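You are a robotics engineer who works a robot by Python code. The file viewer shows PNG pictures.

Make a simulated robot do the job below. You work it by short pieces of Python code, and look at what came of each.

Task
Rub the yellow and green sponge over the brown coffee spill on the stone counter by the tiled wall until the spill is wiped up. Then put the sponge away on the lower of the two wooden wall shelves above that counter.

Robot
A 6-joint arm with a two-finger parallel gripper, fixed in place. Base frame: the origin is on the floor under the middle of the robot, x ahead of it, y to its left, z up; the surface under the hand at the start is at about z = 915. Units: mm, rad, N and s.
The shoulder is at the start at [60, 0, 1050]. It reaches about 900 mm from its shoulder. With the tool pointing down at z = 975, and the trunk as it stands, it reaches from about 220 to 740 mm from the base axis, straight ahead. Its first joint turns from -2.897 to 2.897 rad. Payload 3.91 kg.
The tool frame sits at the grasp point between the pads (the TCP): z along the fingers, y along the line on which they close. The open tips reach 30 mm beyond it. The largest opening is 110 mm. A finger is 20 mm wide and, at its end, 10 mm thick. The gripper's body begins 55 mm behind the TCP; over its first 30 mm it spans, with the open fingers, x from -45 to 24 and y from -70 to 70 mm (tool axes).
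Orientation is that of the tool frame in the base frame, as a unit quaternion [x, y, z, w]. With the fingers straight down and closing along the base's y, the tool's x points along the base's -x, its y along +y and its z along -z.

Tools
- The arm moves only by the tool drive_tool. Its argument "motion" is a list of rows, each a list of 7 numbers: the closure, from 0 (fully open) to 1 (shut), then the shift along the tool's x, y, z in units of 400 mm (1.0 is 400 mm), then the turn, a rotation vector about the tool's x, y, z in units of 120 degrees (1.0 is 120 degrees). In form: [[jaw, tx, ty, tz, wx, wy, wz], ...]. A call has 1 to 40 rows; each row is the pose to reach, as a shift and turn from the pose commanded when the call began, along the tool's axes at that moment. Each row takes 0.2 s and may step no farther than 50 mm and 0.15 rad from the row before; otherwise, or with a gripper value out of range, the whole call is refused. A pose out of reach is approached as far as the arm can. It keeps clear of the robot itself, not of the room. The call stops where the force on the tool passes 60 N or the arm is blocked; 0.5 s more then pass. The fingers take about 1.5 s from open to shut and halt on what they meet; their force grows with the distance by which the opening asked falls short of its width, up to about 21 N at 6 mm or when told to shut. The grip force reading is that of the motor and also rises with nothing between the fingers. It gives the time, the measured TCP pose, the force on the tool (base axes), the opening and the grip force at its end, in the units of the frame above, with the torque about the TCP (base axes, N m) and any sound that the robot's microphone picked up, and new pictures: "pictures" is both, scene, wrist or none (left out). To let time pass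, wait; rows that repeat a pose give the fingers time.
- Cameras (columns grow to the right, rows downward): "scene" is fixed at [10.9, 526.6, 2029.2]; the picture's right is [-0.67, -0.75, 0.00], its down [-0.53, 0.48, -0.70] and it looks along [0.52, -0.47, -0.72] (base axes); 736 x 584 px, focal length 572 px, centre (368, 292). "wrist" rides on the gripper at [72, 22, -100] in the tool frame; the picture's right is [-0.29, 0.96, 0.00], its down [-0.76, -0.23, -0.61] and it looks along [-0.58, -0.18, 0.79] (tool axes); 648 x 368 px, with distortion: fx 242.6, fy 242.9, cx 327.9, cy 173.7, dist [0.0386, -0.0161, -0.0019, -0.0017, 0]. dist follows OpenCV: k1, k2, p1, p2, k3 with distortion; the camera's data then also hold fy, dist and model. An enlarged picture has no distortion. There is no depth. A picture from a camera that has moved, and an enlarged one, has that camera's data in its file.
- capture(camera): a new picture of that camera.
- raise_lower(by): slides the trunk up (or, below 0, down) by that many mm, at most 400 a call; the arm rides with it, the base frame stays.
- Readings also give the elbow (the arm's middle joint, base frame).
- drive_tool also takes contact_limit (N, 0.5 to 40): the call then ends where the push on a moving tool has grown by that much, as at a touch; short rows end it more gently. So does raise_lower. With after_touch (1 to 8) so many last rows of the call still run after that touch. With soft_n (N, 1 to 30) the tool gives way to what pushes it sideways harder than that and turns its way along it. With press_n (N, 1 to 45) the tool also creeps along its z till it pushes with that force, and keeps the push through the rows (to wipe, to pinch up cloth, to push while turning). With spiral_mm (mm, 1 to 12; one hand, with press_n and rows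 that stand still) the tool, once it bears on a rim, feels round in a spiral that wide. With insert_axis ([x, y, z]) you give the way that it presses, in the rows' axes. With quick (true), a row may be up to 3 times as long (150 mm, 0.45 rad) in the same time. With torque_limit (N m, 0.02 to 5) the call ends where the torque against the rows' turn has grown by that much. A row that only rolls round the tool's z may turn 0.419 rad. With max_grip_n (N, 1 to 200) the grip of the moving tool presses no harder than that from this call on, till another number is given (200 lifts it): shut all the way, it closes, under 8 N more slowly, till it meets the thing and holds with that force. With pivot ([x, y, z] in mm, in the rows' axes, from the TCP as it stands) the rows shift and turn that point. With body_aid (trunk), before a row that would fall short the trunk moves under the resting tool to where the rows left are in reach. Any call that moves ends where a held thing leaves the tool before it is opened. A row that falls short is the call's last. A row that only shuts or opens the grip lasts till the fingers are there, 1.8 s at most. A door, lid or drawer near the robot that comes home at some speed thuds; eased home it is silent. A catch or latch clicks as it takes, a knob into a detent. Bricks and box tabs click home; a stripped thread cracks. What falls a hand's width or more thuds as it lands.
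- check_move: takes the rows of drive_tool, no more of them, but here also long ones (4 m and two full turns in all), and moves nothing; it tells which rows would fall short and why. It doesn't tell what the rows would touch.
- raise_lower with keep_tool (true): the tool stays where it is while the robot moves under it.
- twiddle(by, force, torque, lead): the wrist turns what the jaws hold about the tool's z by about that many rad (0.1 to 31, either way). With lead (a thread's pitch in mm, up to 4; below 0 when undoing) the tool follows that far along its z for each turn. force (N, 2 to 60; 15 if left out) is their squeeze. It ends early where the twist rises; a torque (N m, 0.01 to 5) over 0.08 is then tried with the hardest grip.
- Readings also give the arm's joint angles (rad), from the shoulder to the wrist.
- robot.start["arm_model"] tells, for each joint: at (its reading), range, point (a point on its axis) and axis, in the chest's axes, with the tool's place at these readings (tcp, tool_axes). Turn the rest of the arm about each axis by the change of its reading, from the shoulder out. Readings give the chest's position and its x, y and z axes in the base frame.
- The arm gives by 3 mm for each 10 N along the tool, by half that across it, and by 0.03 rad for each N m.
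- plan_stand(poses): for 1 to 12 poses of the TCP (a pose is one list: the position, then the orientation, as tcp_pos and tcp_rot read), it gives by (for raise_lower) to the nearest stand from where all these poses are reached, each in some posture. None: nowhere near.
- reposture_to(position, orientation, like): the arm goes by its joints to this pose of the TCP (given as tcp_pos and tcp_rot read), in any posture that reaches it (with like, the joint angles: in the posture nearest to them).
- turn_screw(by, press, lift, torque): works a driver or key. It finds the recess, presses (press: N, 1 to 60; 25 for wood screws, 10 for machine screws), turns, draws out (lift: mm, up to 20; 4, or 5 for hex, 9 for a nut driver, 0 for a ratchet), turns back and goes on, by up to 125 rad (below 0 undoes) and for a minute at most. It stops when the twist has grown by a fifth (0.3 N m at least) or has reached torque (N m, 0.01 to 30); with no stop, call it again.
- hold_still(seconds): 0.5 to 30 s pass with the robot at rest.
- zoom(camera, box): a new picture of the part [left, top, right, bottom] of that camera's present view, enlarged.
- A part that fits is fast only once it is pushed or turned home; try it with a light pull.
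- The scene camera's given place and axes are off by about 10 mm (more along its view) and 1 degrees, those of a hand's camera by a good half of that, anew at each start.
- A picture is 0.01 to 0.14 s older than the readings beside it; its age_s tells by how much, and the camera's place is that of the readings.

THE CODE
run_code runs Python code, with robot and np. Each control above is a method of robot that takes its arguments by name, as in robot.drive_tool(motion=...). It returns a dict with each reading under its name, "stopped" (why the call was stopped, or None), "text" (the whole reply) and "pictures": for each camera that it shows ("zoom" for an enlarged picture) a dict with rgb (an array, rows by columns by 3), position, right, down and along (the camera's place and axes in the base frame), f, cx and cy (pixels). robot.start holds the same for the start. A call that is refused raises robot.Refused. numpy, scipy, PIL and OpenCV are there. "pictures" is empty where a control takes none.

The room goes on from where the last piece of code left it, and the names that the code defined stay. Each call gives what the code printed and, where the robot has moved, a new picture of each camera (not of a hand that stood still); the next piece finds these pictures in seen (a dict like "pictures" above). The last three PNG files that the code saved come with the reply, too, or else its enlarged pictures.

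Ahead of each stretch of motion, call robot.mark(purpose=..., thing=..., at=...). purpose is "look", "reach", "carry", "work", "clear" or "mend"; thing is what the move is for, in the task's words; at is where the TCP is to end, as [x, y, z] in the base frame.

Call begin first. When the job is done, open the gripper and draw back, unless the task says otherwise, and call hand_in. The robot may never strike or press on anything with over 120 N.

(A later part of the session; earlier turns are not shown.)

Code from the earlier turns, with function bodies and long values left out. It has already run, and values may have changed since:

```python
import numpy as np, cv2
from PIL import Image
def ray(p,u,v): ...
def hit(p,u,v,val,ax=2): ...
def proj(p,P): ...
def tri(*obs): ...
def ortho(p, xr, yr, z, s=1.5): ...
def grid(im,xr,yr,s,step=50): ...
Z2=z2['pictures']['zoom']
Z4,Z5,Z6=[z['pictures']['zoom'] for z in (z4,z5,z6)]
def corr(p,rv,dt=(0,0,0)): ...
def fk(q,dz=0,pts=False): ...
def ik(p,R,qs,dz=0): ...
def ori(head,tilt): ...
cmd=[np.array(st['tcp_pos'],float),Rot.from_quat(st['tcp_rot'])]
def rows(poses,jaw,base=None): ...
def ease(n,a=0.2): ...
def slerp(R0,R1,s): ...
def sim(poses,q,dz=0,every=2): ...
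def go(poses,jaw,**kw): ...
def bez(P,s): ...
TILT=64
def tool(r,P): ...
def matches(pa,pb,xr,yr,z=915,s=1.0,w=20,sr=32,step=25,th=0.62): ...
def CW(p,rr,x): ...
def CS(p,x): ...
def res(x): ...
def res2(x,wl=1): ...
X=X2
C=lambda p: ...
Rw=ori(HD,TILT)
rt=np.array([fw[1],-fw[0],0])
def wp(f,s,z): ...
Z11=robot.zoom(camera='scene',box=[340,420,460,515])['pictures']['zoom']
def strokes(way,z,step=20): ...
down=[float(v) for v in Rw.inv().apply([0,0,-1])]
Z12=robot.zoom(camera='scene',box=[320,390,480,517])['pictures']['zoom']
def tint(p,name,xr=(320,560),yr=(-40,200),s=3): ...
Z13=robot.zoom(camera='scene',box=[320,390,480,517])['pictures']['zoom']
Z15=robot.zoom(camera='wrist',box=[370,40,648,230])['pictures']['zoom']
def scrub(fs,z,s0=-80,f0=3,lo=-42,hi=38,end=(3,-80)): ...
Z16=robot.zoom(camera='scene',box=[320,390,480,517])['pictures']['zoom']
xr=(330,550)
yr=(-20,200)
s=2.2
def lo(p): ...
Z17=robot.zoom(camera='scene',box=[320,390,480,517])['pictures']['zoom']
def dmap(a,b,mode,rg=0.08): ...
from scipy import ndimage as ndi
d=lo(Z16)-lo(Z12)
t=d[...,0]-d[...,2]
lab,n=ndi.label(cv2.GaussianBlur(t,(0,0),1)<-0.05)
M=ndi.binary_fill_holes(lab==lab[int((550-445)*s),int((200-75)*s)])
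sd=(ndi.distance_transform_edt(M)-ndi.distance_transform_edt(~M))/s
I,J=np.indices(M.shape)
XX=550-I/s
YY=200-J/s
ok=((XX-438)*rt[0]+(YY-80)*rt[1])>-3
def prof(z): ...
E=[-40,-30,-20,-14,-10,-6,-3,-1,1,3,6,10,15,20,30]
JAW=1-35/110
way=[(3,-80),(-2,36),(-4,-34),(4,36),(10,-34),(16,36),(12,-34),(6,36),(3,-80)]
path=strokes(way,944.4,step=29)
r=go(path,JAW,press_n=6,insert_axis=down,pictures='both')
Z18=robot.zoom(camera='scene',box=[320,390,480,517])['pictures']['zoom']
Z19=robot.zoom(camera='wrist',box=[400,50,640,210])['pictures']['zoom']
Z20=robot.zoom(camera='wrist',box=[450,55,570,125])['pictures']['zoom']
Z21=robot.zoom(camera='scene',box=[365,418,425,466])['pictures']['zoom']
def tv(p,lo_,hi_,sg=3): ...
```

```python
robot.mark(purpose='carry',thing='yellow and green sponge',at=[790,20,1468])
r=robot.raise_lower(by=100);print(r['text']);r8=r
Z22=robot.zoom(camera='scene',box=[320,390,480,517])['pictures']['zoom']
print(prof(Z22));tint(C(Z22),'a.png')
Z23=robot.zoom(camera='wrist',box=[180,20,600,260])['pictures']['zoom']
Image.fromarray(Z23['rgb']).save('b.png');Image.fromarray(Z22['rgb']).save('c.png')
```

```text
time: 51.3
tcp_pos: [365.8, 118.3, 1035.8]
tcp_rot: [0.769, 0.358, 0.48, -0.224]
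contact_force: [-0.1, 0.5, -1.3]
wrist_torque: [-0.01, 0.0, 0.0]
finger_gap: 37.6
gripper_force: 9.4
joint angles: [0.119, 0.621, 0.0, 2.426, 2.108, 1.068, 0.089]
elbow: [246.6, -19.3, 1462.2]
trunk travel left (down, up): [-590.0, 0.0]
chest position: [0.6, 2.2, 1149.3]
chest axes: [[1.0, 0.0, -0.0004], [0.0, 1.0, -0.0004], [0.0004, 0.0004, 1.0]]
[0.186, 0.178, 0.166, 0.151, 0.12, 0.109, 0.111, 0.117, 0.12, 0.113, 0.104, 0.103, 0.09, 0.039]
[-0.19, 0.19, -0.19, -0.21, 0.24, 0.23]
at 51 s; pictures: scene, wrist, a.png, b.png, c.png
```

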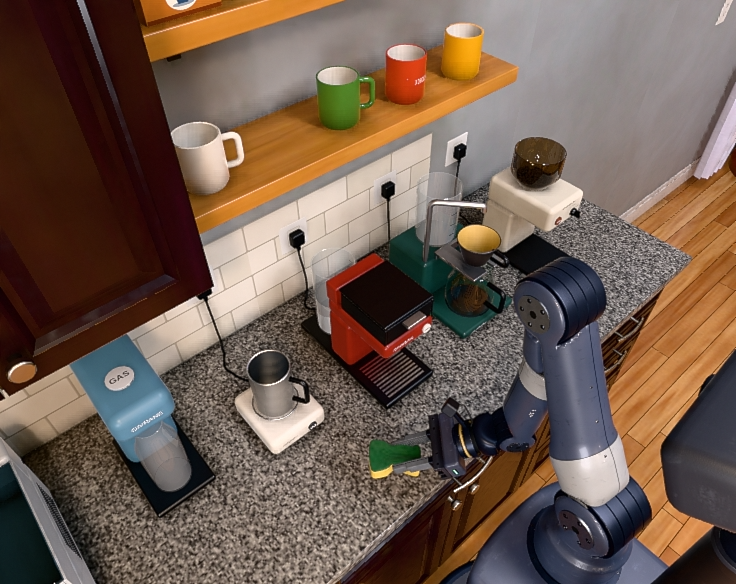

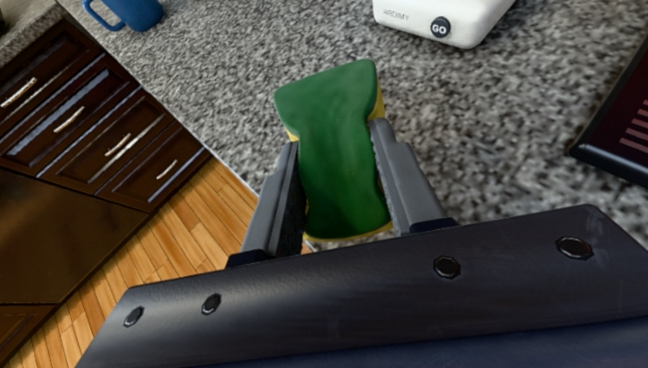

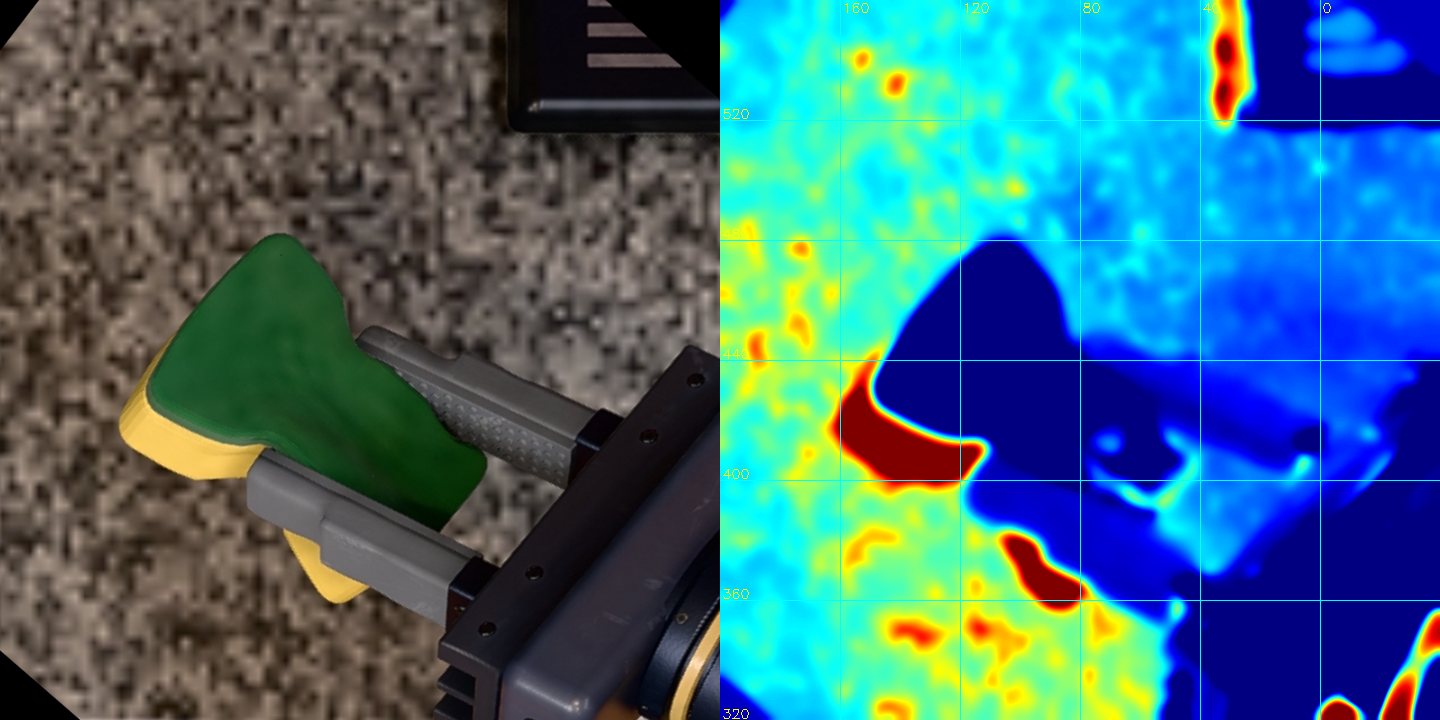

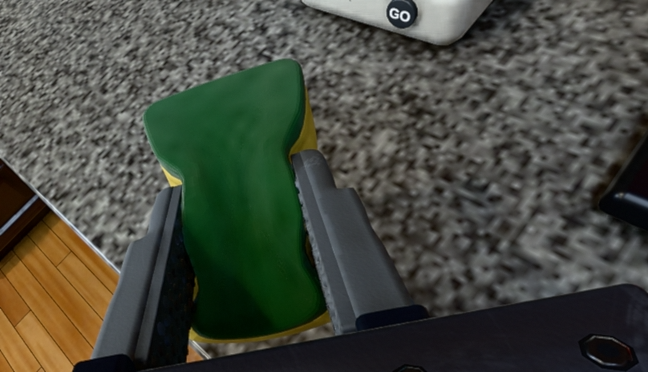

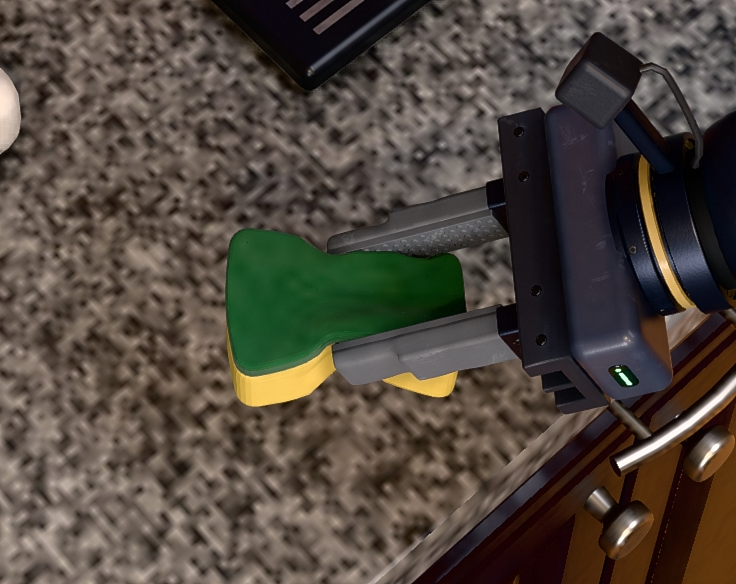

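```python
cmd[0]=np.array(r8['tcp_pos'],float);cmd[1]=Rw
pre2=np.array([655,-5,1515.])
ss=ease(20,0.15)
path=[(bez([cmd[0],[400,110,1330],[520,20,1510],pre2],u),ori(50+(14-50)*u**1.6,TILT)) for u in ss]
print(max(np.linalg.norm(a[0]-b[0]) for a,b in zip(path,path[1:])))
q=sim(path,np.array(r8['joint angles']),100,every=1)
fin=[([730,5,1500],ori(13,65)),([785,15,1487],ori(12,66)),([795,17,1471],ori(12,65))]
sim(fin,q,100,every=1)
print(robot.check_move(motion=rows(path+fin,JAW))['text'])
```

```text
48.16853855356618
0 [ 367.  118. 1049.] [0.13 0.56 2.43 2.07 1.04 0.15] 0.0 elb [ 228.  -21. 1475.] wr [ 249.  -23. 1138.] 
1 [ 371.  117. 1074.] [0.13 0.43 2.42 2.   0.98 0.3 ] 0.0 elb [ 184.  -15. 1494.] wr [ 252.  -24. 1164.] 
2 [ 377.  114. 1111.] [0.13 0.26 2.39 1.86 0.9  0.53] 0.0 elb [ 124.   -8. 1510.] wr [ 257.  -25. 1201.] 
3 [ 386.  110. 1158.] [0.14 0.08 2.32 1.67 0.85 0.84] 0.0 elb [  61.    0. 1516.] wr [ 264.  -28. 1248.] 
4 [ 397.  104. 1202.] [ 0.15 -0.03  2.23  1.49  0.84  1.12] 0.0 elb [  20.    7. 1513.] wr [ 272.  -31. 1292.] 
5 [ 410.   97. 1244.] [ 0.16 -0.1   2.13  1.35  0.85  1.34] 0.0 elb [  -3.   11. 1510.] wr [ 281.  -35. 1334.] 
6 [ 424.   90. 1283.] [ 0.17 -0.13  2.02  1.24  0.87  1.52] 0.0 elb [ -14.   13. 1508.] wr [ 291.  -39. 1373.] 
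7 [ 439.   81. 1320.] [ 0.18 -0.13  1.91  1.15  0.89  1.67] 0.0 elb [ -15.   14. 1507.] wr [ 302.  -43. 1410.] 
8 [ 455.   72. 1353.] [ 0.19 -0.12  1.8   1.08  0.91  1.8 ] 0.0 elb [ -11.   14. 1508.] wr [ 315.  -47. 1443.] 
9 [ 473.   63. 1384.] [ 0.19 -0.09  1.68  1.01  0.93  1.91] 0.0 elb [  -2.   12. 1510.] wr [ 328.  -51. 1474.] 
10 [ 491.   53. 1411.] [ 0.19 -0.06  1.57  0.95  0.94  2.02] 0.0 elb [  11.   10. 1512.] wr [ 342.  -54. 1501.] 
11 [ 511.   44. 1436.] [ 0.19 -0.02  1.46  0.89  0.95  2.12] 0.0 elb [  26.    7. 1514.] wr [ 357.  -57. 1526.] 
12 [ 531.   35. 1457.] [0.19 0.03 1.36 0.82 0.95 2.21] 0.0 elb [  43.    4. 1515.] wr [ 373.  -60. 1547.] 
13 [ 552.   26. 1475.] [0.18 0.08 1.25 0.76 0.95 2.3 ] 0.0 elb [  62.    0. 1516.] wr [ 390.  -61. 1565.] 
14 [ 574.   17. 1490.] [0.17 0.14 1.15 0.69 0.95 2.39] 0.0 elb [  81.   -3. 1515.] wr [ 407.  -61. 1580.] 
15 [ 597.   10. 1502.] [0.16 0.2  1.05 0.62 0.94 2.48] 0.0 elb [ 102.   -6. 1513.] wr [ 426.  -60. 1591.] 
16 [ 620.    3. 1510.] [0.15 0.26 0.96 0.54 0.93 2.57] 0.0 elb [ 124.   -9. 1510.] wr [ 445.  -57. 1599.] 
17 [ 637.   -1. 1513.] [0.13 0.3  0.89 0.48 0.93 2.64] 0.0 elb [ 140.  -10. 1507.] wr [ 461.  -54. 1603.] 
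18 [ 649.   -4. 1515.] [0.12 0.33 0.85 0.44 0.92 2.69] 0.0 elb [ 151.  -11. 1504.] wr [ 471.  -51. 1604.] 
19 [ 655.   -5. 1515.] [0.12 0.35 0.83 0.41 0.92 2.72] 0.0 elb [ 157.  -11. 1503.] wr [ 476.  -50. 1605.] 
0 [ 730    5 1500] [0.08 0.57 0.57 0.35 0.92 2.79] 0.0 elb [ 232.  -13. 1473.] wr [ 549.  -37. 1587.] 
1 [ 785   15 1487] [0.05 0.78 0.28 0.28 0.96 2.87] 0.0 elb [ 295.  -10. 1431.] wr [ 602.  -24. 1570.] 
2 [ 795   17 1471] [0.04 0.81 0.26 0.28 0.96 2.87] 0.0 elb [ 304.   -9. 1423.] wr [ 613.  -22. 1558.] 
every row is in reach
at 51 s; pictures: scene, wrist
```

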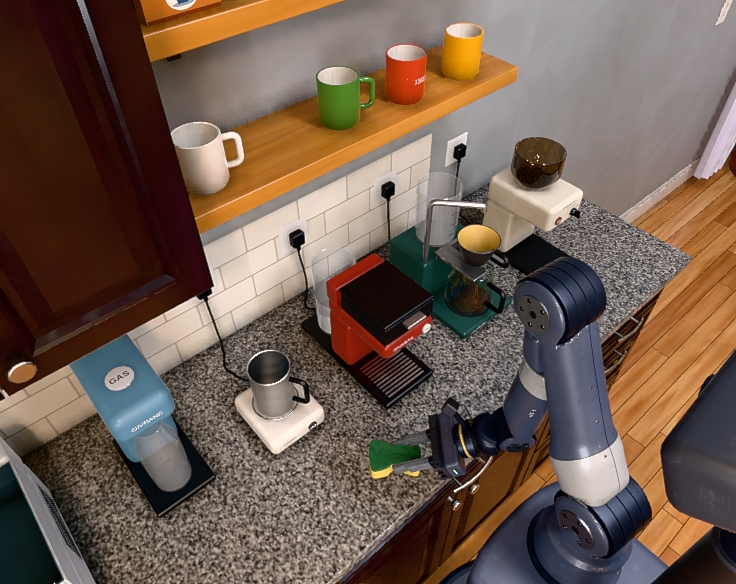

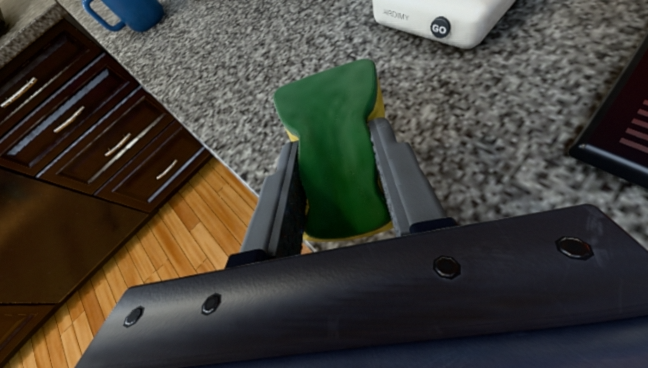

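```python
pre2=np.array([665,0,1515.])
path=[(bez([cmd[0],[460,115,1260],[540,20,1510],pre2],u),ori(50+(14-50)*u**1.6,TILT)) for u in ease(19,0.15)]
print(max(np.linalg.norm(a[0]-b[0]) for a,b in zip(path,path[1:])))
t=robot.check_move(motion=rows(path+fin,JAW))['text'];print(t)
assert t.startswith('every')
robot.mark(purpose='carry',thing='yellow and green sponge',at=[795,17,1471])
r=go(path,JAW,pictures='both');r9=r;P9=r['pictures']
Z24=robot.zoom(camera='scene',box=[320,390,480,517])['pictures']['zoom']
print(prof(Z24));tint(C(Z24),'a.png')
Image.fromarray(Z24['rgb']).save('c.png')
```

```text
45.65629271686789
every row is in reach
time: 56.0
tcp_pos: [665.8, -1.2, 1513.9]
tcp_rot: [0.842, 0.104, 0.525, -0.066]
contact_force: [0.0, 0.4, -1.2]
wrist_torque: [0.03, 0.03, -0.01]
finger_gap: 37.5
gripper_force: 9.2
joint angles: [0.108, 0.384, 0.0, 0.775, 0.401, 0.934, 2.733]
elbow: [168.2, -10.6, 1500.9]
joints allow a turn about the tool's z of: [0.175, -5.76]
trunk travel left (down, up): [-590.0, 0.0]
chest position: [0.8, 2.1, 1149.3]
chest axes: [[1.0, 0.0, -0.0006], [0.0, 1.0, -0.0004], [0.0006, 0.0004, 1.0]]
[0.191, 0.193, 0.188, 0.187, 0.185, 0.187, 0.19, 0.19, 0.194, 0.197, 0.191, 0.194, 0.205, 0.199]
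[0.2, 0.19, 0.23, 0.18, 0.24, 0.21]
at 56 s; pictures: scene, wrist, a.png, c.png
```

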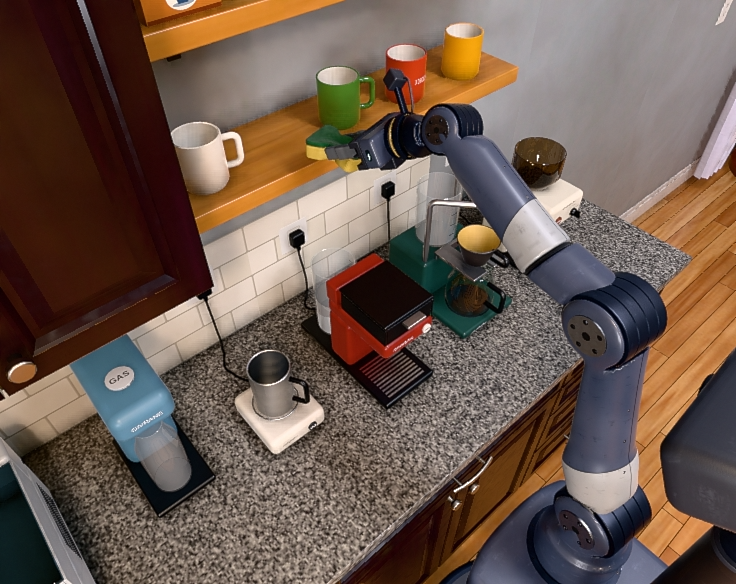

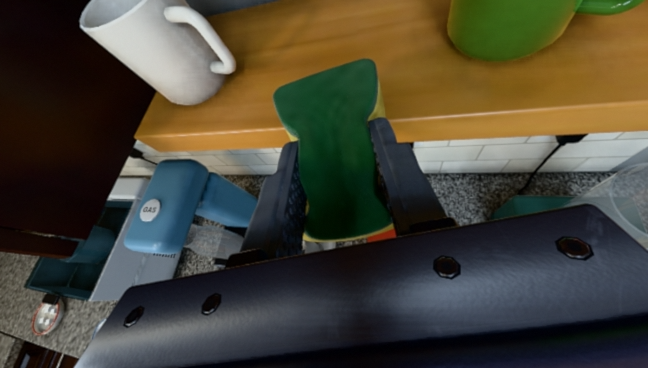

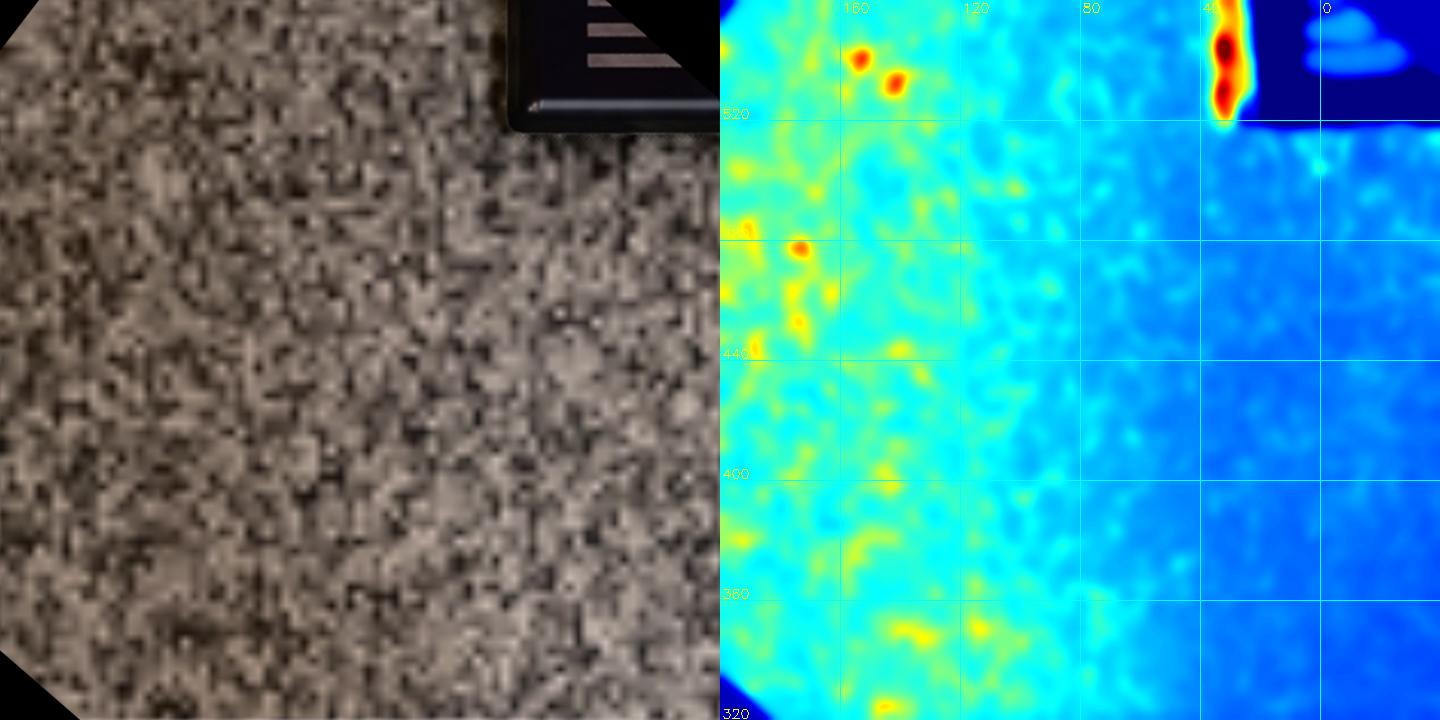

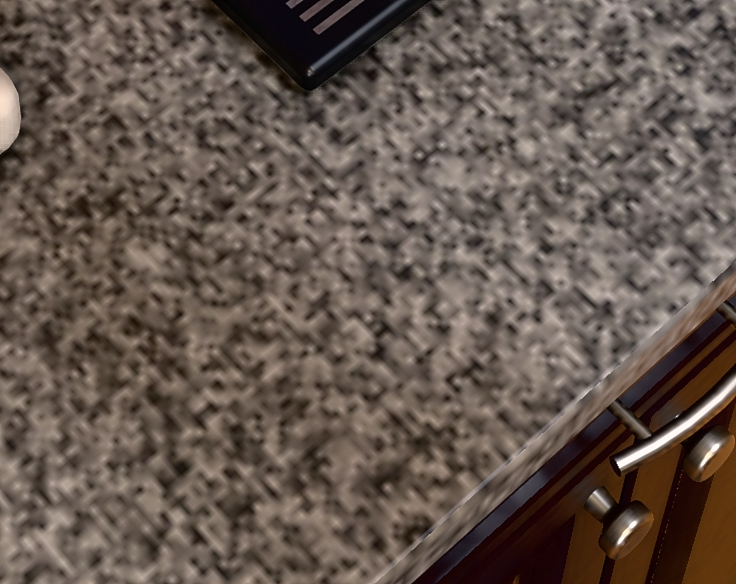

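```python
Wc=CW(P9['wrist'],r9,X)
def plane(pa,a,b):
    o,d1=ray(pa,*a);_,d2=ray(pa,*b);return o,np.cross(d1,d2)
def onpl(pl,p,u,v):
    o,d=ray(p,u,v);return o+d*((pl[0]-o)@pl[1])/(d@pl[1])
top=plane(C(Z6),(254,386),(735,160));bot=plane(C(Z6),(262,413),(735,185))
print([onpl(top,Wc,u,v) for u,v in [(140,135),(270,128),(400,119),(640,99)]])
print([onpl(bot,Wc,u,v) for u,v in [(162,152),(270,147),(410,141),(640,130)]])
xr=(680,960);yr=(-200,260)
Image.fromarray(np.vstack([grid(ortho(Wc,xr,yr,1443,2),xr,yr,2),grid(ortho(C(Z6),xr,yr,1443,2),xr,yr,2)])).save('a.png')
Z25=robot.zoom(camera='scene',box=[270,90,410,200])['pictures']['zoom'];Image.fromarray(Z25['rgb']).save('b.png')
```

```text
[array([ 751. ,  260.6, 1442.8]), array([ 747.6,   89.8, 1446. ]), array([ 747.5,  -30.5, 1446.3]), array([ 751.6, -181.5, 1443.4])]
[array([ 742.6,  252.3, 1417.2]), array([ 745.7,  106. , 1414.6]), array([ 745.8,  -39.3, 1414.3]), array([ 746.2, -198.6, 1413.9])]
at 56 s; pictures: a.png, b.png
```

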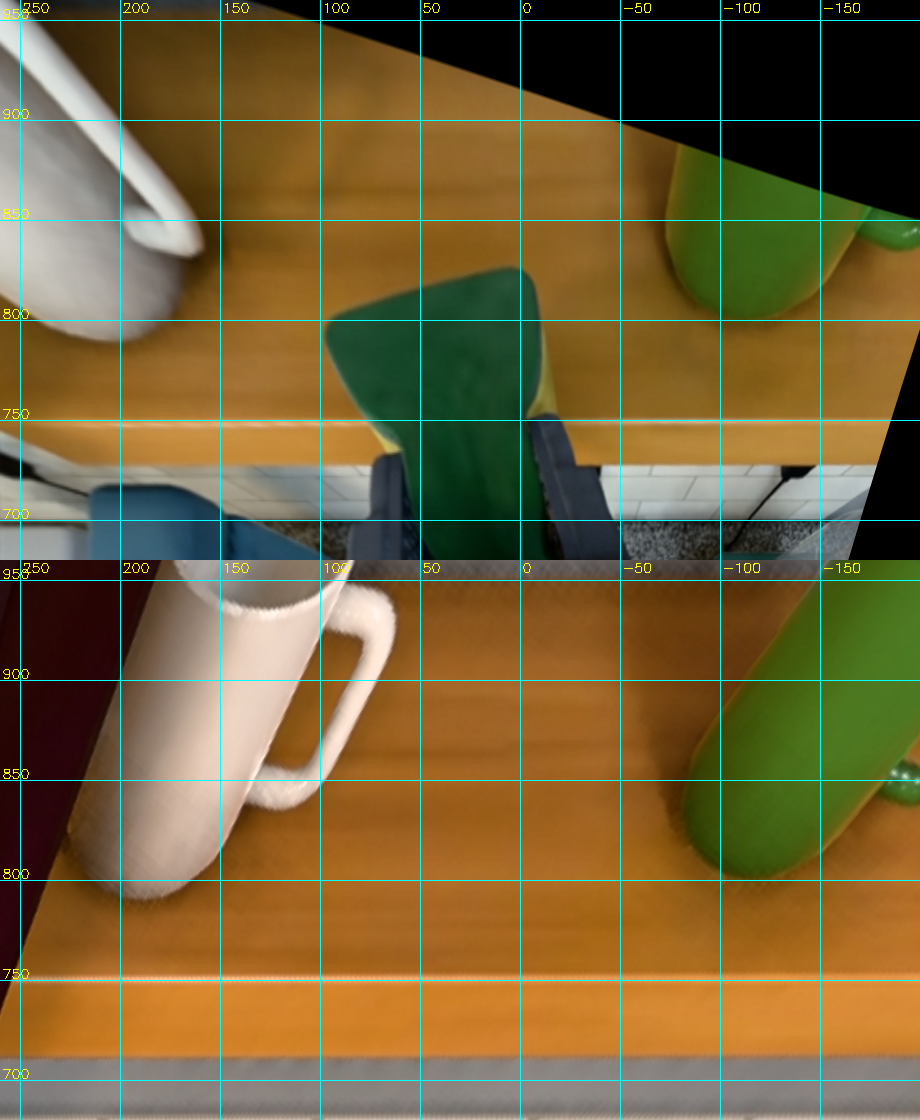

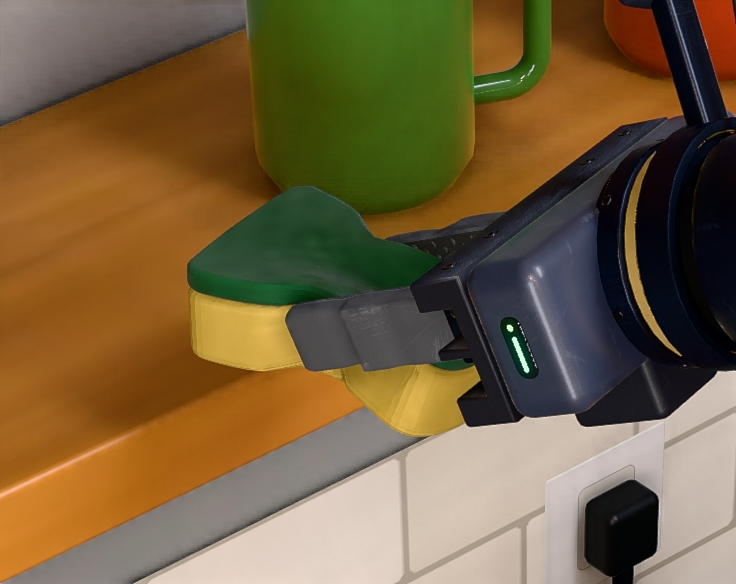

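```python
p0=cmd[0].copy();R0=cmd[1]
over=np.array([791,21,1489.]);Ro=ori(12,66)
path=[(bez([p0,[770,17,1513],over],u),slerp(R0,Ro,u)) for u in ease(8,0.25)]
dn=[(np.array([793,21.5,1484]),ori(12,65.7)),(np.array([795,22,1479]),ori(12,65.3)),(np.array([796,22,1474]),ori(12,65))]
t=robot.check_move(motion=rows(path+dn,JAW))['text'];print(t)
sim(path+dn,np.array(r9['joint angles']),99,every=1)
assert t.startswith('every')
robot.mark(purpose='carry',thing='yellow and green sponge',at=[796,22,1474])
r=go(path,JAW)
if r['stopped'] is None:
    r=go(dn,JAW,contact_limit=5,pictures='both')
r10=r
Z26=robot.zoom(camera='scene',box=[235,90,395,215])['pictures']['zoom']
```

```text
every row is in reach
0 [ 676.    2. 1515.] [0.1  0.41 0.74 0.38 0.93 2.75] 0.0 elb [ 180.  -11. 1495.] wr [ 497.  -43. 1604.] 
1 [ 698.    5. 1514.] [0.08 0.48 0.65 0.36 0.94 2.78] 0.0 elb [ 203.  -12. 1486.] wr [ 518.  -38. 1602.] 
2 [ 726.   10. 1511.] [0.07 0.58 0.52 0.33 0.96 2.81] 0.0 elb [ 234.  -11. 1471.] wr [ 545.  -33. 1599.] 
3 [ 749.   14. 1508.] [0.06 0.66 0.4  0.31 0.99 2.85] 0.0 elb [ 261.  -11. 1455.] wr [ 568.  -28. 1594.] 
4 [ 768.   17. 1503.] [0.05 0.74 0.29 0.29 1.01 2.87] 0.0 elb [ 283.  -10. 1439.] wr [ 586.  -24. 1588.] 
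5 [ 782.   19. 1496.] [0.04 0.79 0.21 0.27 1.02 2.89] 0.0 elb [ 300.   -9. 1426.] wr [ 599.  -21. 1581.] 
6 [ 788.   21. 1492.] [0.04 0.82 0.19 0.27 1.01 2.9 ] 0.0 elb [ 306.   -8. 1421.] wr [ 605.  -19. 1575.] 
7 [ 791.   21. 1489.] [0.03 0.82 0.19 0.26 1.01 2.9 ] 0.0 elb [ 307.   -8. 1420.] wr [ 608.  -18. 1572.] 
8 [ 793.   22. 1484.] [0.03 0.82 0.2  0.26 1.   2.9 ] 0.0 elb [ 308.   -8. 1419.] wr [ 610.  -17. 1568.] 
9 [ 795   22 1479] [0.03 0.83 0.2  0.26 1.   2.9 ] 0.0 elb [ 309.   -7. 1418.] wr [ 613.  -17. 1565.] 
10 [ 796   22 1474] [0.03 0.83 0.22 0.26 0.99 2.89] 0.0 elb [ 309.   -7. 1418.] wr [ 614.  -17. 1561.] 
time: 58.0
tcp_pos: [794.0, 19.7, 1488.8]
tcp_rot: [0.836, 0.085, 0.54, -0.057]
contact_force: [-0.2, -0.8, 0.2]
wrist_torque: [-0.02, 0.04, 0.0]
finger_gap: 37.7
gripper_force: 9.2
joint angles: [0.035, 0.838, 0.0, 0.159, 0.26, 1.023, 2.908]
elbow: [307.7, -8.4, 1417.2]
joints allow a turn about the tool's z of: [0.0, -5.76]
trunk travel left (down, up): [-590.0, 0.0]
chest position: [1.3, 0.4, 1149.3]
chest axes: [[1.0, 0.0, -0.0012], [0.0, 1.0, -0.0004], [0.0012, 0.0004, 1.0]]
time: 59.4
tcp_pos: [795.5, 20.4, 1480.4]
tcp_rot: [0.836, 0.087, 0.538, -0.055]
contact_force: [-1.2, 0.3, 1.9]
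wrist_torque: [-0.02, -0.01, 0.0]
finger_gap: 38.0
gripper_force: 9.6
joint angles: [0.031, 0.833, 0.0, 0.192, 0.257, 0.997, 2.899]
elbow: [307.5, -7.6, 1417.4]
joints allow a turn about the tool's z of: [0.0, -5.76]
trunk travel left (down, up): [-590.0, 0.0]
chest position: [1.0, 0.4, 1149.3]
chest axes: [[1.0, 0.0, -0.0009], [0.0, 1.0, -0.0004], [0.0009, 0.0004, 1.0]]
stopped in row 3: the force on the tool changed by as much as was asked; the commanded pose now lies on the row's line, as far along as the tool got
at 59 s; pictures: scene, wrist, 150_zoom.png
```

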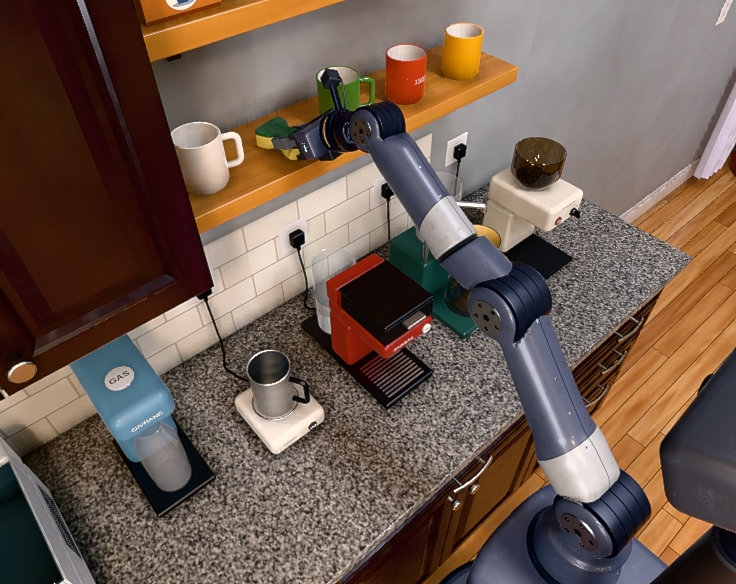

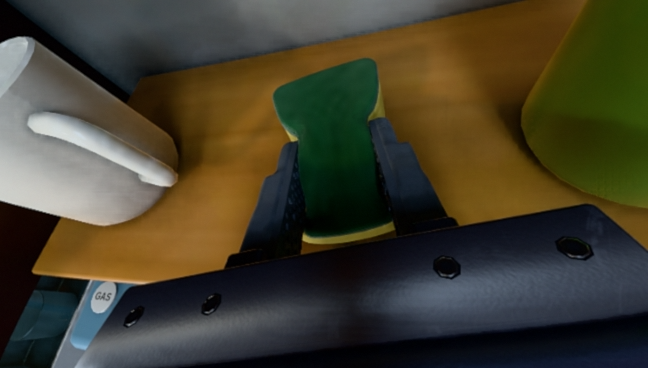

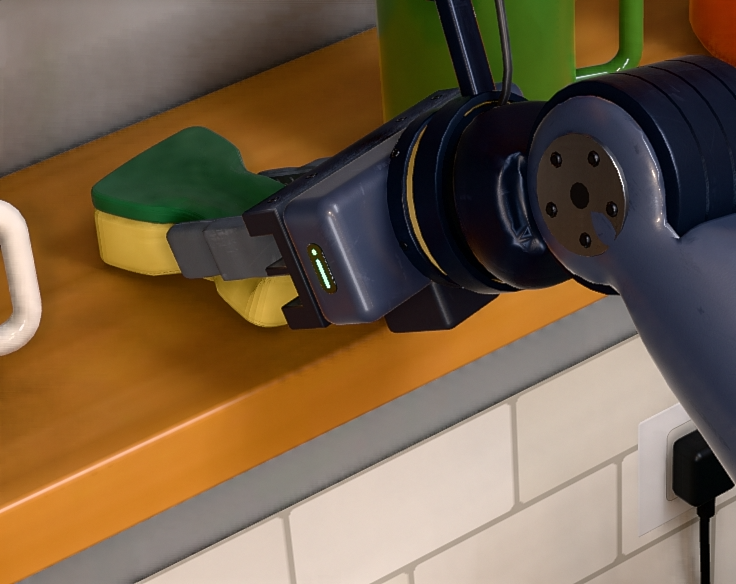

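```python
robot.mark(purpose='clear',thing='yellow and green sponge',at=[640,-12,1525])
p0=cmd[0].copy();R0=cmd[1];JO=1-94/110
p1=p0+[0,0,-3]
back=np.array([640,-12,1525.])
path=[(p1,R0),(p1,R0)]+[(bez([p1,p1+[-45,-9.5,30],back],u),R0) for u in ease(8,0.25)]
jaws=[JAW]+[JO]*(len(path)-1)
t=robot.check_move(motion=rows(path,jaws))['text'];print(t)
r=go(path[:2],jaws[:2])
if r['finger_gap']>85:
    r=go(path[2:],JO,pictures='both')
r11=r
Z27=robot.zoom(camera='scene',box=[160,50,400,240])['pictures']['zoom']
Z28=robot.zoom(camera='scene',box=[220,340,520,578])['pictures']['zoom']
```

```text
every row is in reach
time: 61.1
tcp_pos: [795.9, 21.0, 1477.6]
tcp_rot: [0.838, 0.085, 0.536, -0.057]
contact_force: [0.5, 0.5, 0.5]
wrist_torque: [0.01, -0.02, 0.03]
finger_gap: 94.3
gripper_force: 0.1
joint angles: [0.031, 0.829, 0.0, 0.206, 0.258, 0.993, 2.901]
elbow: [307.2, -8.4, 1418.8]
joints allow a turn about the tool's z of: [0.0, -5.76]
trunk travel left (down, up): [-590.0, 0.0]
chest position: [1.3, 0.4, 1149.3]
chest axes: [[1.0, 0.0, -0.0012], [0.0, 1.0, -0.0004], [0.0012, 0.0004, 1.0]]
time: 63.3
tcp_pos: [640.3, -11.0, 1524.2]
tcp_rot: [0.838, 0.085, 0.536, -0.057]
contact_force: [0.1, 0.5, -0.2]
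wrist_torque: [0.02, 0.03, -0.01]
finger_gap: 94.3
gripper_force: 0.1
joint angles: [0.126, 0.3, 0.0, 0.867, 0.391, 0.895, 2.751]
elbow: [136.9, -10.4, 1504.9]
joints allow a turn about the tool's z of: [0.175, -5.76]
trunk travel left (down, up): [-590.0, 0.0]
chest position: [0.6, 1.5, 1149.7]
chest axes: [[1.0, 0.0, -0.0006], [0.0, 1.0, -0.0004], [0.0006, 0.0004, 1.0]]
at 63 s; pictures: scene, wrist, 155_zoom.png, 156_zoom.png
```

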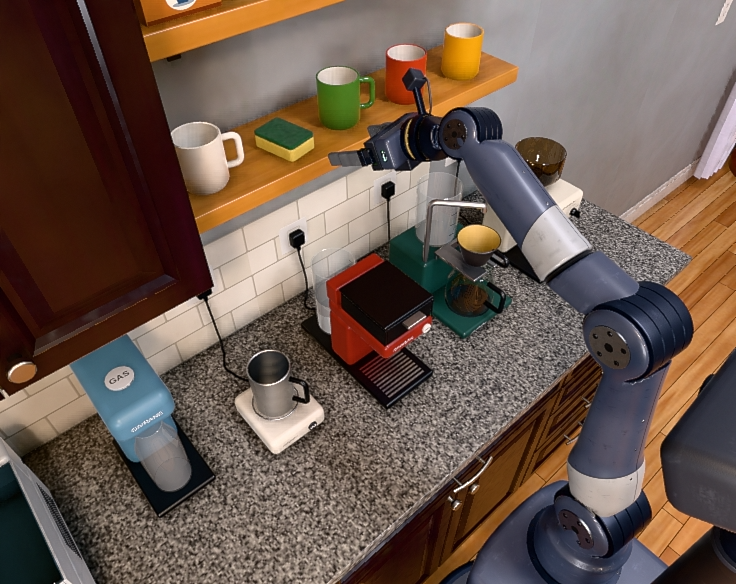

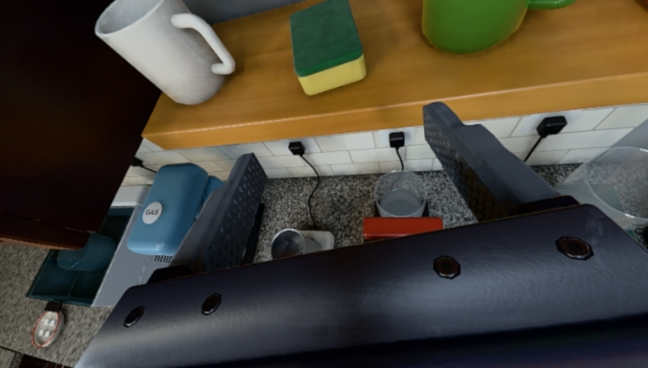

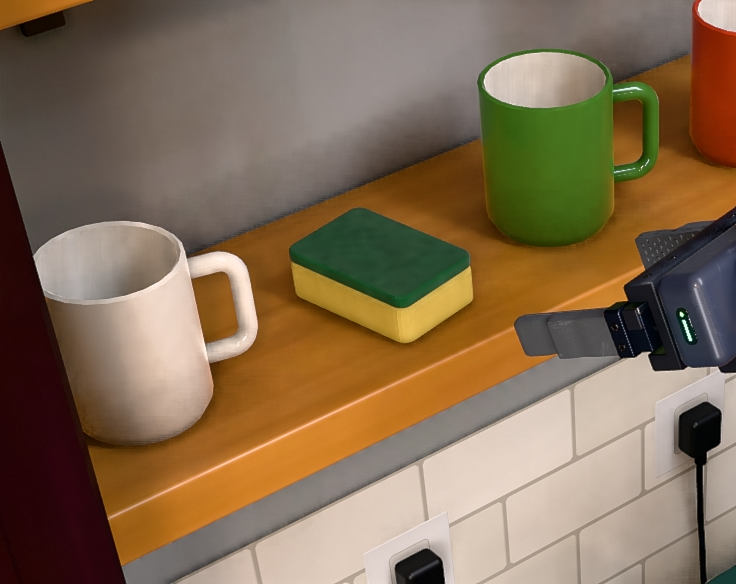

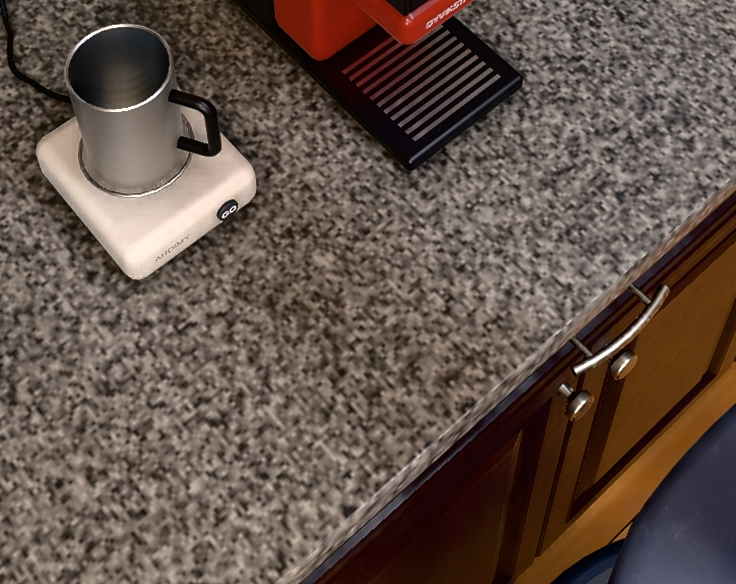

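Request:
hand_in()

```text
Handed in.
```

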